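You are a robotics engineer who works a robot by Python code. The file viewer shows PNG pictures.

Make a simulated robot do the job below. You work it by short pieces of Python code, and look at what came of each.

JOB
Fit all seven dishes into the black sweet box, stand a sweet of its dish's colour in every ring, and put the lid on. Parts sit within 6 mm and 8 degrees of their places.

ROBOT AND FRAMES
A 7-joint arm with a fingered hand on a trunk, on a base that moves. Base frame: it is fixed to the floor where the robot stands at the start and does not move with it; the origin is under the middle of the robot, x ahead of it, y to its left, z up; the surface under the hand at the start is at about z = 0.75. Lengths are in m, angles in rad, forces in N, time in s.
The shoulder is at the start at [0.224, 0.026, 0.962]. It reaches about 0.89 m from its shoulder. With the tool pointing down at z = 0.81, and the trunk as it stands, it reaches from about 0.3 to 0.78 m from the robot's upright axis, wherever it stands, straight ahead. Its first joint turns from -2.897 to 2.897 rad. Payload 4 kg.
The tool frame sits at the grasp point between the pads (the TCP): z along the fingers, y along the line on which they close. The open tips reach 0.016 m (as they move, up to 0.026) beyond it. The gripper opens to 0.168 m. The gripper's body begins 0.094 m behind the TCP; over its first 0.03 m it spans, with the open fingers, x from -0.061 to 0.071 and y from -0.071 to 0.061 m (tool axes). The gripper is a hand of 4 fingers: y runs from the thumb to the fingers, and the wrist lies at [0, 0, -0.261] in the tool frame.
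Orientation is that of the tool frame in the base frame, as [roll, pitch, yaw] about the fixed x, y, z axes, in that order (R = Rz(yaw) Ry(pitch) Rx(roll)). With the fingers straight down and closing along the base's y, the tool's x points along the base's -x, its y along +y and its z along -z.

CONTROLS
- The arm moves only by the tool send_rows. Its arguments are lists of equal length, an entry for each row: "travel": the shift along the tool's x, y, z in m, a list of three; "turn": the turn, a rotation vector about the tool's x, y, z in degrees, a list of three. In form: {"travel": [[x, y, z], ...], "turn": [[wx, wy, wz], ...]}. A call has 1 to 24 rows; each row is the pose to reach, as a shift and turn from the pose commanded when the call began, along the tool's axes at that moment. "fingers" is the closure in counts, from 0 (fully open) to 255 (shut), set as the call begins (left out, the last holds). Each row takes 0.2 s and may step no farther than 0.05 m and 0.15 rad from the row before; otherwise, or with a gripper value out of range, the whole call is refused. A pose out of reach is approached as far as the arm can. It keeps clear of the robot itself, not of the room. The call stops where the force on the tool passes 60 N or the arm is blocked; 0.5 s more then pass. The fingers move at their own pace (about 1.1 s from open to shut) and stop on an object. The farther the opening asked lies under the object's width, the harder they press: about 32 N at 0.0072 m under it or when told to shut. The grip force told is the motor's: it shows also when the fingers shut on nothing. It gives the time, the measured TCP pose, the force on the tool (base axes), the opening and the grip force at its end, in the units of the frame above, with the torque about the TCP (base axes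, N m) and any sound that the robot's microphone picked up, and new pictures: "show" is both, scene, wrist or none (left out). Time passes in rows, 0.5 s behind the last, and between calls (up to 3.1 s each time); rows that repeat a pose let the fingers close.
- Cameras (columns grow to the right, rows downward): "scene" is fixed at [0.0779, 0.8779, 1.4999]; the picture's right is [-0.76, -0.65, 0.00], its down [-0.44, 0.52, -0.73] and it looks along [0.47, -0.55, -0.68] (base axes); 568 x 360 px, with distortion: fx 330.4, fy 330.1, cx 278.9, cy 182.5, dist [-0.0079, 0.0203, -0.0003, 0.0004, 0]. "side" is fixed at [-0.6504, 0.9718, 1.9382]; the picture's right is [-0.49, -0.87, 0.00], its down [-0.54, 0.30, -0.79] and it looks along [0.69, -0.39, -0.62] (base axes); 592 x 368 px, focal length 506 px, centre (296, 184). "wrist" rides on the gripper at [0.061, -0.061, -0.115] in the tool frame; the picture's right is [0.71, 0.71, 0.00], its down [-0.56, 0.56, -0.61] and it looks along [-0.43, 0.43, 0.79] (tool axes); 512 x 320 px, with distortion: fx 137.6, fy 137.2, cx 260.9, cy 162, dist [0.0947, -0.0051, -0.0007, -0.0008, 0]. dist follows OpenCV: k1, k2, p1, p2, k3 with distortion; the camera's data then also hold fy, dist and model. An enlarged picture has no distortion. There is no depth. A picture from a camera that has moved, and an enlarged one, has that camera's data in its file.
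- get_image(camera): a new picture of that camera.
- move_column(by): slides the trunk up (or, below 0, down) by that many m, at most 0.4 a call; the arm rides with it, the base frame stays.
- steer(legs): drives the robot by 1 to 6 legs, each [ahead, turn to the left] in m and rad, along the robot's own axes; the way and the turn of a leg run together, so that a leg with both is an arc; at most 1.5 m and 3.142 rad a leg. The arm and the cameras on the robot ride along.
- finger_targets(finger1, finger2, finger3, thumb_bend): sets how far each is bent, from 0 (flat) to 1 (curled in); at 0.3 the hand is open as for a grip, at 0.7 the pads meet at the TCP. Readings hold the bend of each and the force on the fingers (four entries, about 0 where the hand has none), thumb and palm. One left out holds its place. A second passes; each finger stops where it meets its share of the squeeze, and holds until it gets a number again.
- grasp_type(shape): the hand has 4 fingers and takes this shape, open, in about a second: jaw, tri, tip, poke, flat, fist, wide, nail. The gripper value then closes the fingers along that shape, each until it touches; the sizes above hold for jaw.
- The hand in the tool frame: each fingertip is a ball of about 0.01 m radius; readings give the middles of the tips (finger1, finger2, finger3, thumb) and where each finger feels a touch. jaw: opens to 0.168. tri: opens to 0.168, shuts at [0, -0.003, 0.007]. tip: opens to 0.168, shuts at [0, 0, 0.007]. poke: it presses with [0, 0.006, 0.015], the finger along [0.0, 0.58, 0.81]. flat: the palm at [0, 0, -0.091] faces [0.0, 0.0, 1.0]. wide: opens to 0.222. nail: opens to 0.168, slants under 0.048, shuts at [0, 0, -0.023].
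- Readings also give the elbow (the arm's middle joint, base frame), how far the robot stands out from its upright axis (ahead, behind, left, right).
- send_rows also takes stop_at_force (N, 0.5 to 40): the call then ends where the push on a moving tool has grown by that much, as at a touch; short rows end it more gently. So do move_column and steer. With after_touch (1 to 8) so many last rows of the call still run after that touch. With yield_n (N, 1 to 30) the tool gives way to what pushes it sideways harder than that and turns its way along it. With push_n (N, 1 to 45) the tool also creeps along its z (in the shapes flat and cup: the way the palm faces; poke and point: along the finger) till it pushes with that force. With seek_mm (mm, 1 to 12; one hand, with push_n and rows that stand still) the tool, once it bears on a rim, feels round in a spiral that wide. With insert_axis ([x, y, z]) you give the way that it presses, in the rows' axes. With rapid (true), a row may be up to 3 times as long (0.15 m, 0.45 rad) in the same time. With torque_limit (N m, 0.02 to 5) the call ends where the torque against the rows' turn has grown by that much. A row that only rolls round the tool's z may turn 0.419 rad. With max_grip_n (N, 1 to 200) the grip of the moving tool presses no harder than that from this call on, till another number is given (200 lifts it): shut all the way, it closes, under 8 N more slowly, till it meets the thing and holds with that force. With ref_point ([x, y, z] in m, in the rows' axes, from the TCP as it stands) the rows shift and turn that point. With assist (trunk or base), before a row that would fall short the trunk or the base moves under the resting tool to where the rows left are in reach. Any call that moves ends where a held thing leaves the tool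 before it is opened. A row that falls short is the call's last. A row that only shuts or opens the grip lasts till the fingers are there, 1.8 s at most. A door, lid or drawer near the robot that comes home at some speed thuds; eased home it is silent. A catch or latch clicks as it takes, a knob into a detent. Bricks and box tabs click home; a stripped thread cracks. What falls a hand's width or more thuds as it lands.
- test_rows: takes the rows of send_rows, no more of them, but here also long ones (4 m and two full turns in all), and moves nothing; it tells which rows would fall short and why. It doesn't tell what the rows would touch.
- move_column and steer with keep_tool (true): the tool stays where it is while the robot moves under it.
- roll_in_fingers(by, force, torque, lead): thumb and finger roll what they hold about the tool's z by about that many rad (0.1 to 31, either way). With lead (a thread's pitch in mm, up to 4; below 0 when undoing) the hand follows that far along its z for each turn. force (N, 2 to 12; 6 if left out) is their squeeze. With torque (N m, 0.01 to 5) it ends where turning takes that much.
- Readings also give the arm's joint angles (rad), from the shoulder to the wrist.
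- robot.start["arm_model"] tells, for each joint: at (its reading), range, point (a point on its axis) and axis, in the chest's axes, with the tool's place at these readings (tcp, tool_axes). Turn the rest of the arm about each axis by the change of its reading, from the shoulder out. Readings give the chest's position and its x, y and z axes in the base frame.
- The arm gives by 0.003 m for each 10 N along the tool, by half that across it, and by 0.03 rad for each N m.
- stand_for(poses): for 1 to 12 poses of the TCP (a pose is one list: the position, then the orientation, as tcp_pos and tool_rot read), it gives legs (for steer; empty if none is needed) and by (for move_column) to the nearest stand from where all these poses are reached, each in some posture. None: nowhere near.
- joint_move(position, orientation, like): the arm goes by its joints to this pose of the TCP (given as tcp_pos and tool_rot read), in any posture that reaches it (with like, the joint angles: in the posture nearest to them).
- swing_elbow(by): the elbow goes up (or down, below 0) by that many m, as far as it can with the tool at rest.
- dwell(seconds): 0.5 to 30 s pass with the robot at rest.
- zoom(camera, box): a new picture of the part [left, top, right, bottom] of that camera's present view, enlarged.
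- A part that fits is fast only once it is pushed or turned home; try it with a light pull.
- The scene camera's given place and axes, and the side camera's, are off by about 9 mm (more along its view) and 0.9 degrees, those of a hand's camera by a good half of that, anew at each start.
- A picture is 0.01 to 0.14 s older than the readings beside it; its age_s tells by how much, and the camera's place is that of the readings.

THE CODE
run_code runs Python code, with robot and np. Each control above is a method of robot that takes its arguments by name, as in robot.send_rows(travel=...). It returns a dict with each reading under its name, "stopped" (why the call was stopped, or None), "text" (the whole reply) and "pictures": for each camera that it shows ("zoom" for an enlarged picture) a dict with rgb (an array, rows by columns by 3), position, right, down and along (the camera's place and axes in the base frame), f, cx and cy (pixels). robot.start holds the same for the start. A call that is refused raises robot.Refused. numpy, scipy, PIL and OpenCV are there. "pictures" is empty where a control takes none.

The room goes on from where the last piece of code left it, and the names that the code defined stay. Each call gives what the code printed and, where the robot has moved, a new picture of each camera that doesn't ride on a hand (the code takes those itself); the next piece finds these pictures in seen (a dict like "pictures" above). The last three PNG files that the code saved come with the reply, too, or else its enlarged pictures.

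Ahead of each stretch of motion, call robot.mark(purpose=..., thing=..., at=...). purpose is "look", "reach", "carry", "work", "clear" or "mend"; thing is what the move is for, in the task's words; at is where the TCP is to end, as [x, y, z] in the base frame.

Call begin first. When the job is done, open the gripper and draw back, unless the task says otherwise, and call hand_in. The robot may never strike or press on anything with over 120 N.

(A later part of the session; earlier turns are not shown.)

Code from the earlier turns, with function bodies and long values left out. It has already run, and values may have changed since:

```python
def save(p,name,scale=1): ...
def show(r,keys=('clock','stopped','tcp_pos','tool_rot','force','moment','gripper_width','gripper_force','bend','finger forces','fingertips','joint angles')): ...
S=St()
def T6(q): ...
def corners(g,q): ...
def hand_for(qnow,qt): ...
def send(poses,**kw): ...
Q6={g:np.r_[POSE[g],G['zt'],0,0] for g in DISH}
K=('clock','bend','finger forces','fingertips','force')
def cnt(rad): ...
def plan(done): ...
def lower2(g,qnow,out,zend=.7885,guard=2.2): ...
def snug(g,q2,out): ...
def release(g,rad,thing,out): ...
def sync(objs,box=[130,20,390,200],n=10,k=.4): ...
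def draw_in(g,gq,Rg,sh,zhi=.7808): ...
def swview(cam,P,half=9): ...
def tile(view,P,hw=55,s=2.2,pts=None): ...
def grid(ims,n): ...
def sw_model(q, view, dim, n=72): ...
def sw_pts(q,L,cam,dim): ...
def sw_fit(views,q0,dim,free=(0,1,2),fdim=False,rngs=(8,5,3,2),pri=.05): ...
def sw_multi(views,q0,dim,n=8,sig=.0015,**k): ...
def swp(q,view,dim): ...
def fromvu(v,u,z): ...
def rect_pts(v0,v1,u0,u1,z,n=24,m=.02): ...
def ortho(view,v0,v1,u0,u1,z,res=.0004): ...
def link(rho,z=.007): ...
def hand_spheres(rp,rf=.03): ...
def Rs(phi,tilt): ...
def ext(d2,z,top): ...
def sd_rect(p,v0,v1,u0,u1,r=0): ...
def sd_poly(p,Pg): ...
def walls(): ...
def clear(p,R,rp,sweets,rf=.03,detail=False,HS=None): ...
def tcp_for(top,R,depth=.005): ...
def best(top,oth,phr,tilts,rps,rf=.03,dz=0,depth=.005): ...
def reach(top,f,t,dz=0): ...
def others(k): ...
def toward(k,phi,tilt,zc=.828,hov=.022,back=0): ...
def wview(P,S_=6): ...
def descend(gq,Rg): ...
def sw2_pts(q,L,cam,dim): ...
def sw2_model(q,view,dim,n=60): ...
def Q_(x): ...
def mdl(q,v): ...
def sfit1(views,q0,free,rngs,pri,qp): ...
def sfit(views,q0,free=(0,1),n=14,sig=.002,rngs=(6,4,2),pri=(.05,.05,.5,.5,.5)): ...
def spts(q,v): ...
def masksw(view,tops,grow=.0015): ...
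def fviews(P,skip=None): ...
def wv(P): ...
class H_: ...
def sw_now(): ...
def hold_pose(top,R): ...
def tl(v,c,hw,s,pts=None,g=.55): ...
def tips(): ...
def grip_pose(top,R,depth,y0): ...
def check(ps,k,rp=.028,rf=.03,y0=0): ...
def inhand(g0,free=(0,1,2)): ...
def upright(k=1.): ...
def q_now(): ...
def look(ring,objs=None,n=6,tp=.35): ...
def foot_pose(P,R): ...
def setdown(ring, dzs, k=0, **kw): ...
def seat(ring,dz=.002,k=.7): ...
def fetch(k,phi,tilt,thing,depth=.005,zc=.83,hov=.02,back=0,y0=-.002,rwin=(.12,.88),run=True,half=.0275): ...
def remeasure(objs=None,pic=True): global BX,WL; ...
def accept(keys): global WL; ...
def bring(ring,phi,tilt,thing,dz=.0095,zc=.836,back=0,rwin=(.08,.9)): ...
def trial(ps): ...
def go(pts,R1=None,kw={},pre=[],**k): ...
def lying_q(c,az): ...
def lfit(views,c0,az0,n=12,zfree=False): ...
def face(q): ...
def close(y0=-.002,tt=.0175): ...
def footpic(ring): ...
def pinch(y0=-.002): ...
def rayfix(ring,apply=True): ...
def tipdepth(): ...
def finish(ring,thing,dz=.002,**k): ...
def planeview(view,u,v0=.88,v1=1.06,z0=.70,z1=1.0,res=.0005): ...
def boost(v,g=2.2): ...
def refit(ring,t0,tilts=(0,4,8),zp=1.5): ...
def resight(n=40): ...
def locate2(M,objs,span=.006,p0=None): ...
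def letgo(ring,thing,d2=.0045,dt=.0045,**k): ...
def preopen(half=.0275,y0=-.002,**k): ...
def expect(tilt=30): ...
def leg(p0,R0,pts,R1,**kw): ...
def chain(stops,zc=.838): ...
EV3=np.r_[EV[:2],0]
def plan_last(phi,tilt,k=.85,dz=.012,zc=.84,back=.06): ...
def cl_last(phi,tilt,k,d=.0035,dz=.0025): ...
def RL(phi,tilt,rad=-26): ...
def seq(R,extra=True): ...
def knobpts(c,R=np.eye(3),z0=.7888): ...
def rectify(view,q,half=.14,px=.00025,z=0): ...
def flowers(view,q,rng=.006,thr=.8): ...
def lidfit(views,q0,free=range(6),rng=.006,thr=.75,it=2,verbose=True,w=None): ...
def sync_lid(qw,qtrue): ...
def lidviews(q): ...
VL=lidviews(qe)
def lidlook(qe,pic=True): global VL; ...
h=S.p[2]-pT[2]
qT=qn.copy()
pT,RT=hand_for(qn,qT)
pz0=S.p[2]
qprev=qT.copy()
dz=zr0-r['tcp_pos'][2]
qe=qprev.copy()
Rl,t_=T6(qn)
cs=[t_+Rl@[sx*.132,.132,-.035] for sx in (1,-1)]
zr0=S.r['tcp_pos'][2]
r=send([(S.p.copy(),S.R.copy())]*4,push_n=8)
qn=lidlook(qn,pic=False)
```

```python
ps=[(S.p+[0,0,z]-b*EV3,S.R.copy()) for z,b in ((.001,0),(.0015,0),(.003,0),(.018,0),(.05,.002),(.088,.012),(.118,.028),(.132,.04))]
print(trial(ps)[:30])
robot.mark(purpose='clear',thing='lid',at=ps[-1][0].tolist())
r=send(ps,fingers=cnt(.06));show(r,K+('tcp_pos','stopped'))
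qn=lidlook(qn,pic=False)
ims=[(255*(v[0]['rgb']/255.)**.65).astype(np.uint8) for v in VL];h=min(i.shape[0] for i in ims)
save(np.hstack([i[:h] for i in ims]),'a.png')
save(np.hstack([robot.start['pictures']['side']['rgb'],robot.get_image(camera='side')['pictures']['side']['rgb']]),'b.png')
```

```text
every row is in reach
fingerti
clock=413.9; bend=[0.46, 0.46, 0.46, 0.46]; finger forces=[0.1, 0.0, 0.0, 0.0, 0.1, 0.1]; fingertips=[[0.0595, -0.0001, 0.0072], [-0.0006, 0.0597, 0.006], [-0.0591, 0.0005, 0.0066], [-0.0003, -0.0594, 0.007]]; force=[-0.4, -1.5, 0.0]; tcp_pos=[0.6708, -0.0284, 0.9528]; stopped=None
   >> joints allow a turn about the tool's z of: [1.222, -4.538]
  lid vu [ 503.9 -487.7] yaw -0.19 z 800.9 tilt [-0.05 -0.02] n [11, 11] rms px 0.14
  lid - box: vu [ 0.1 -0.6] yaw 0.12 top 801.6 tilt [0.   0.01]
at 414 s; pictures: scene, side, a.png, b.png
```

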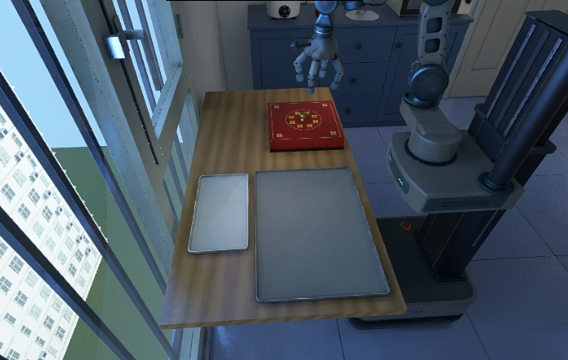

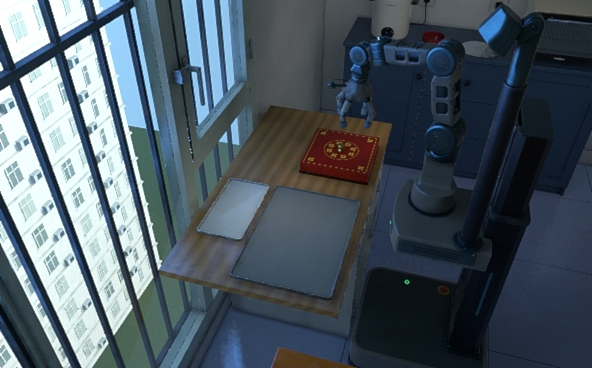

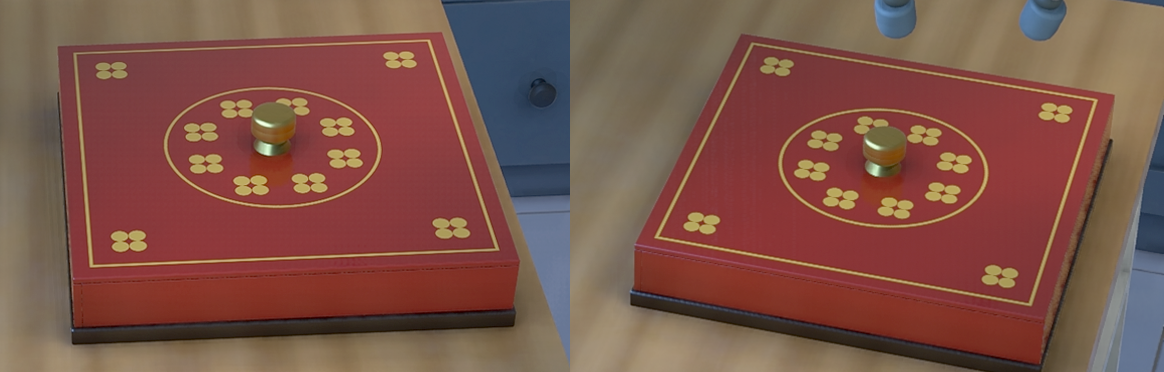

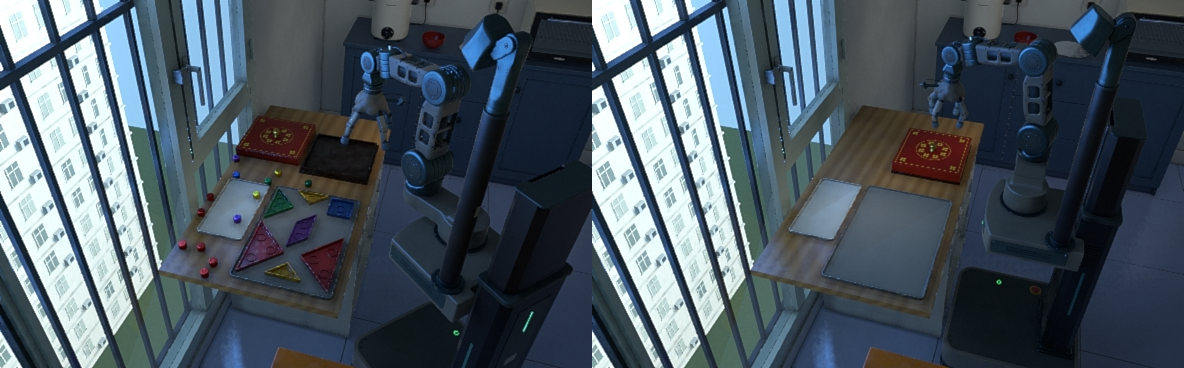

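Request:
hand_in()

```text
Handed in.
```

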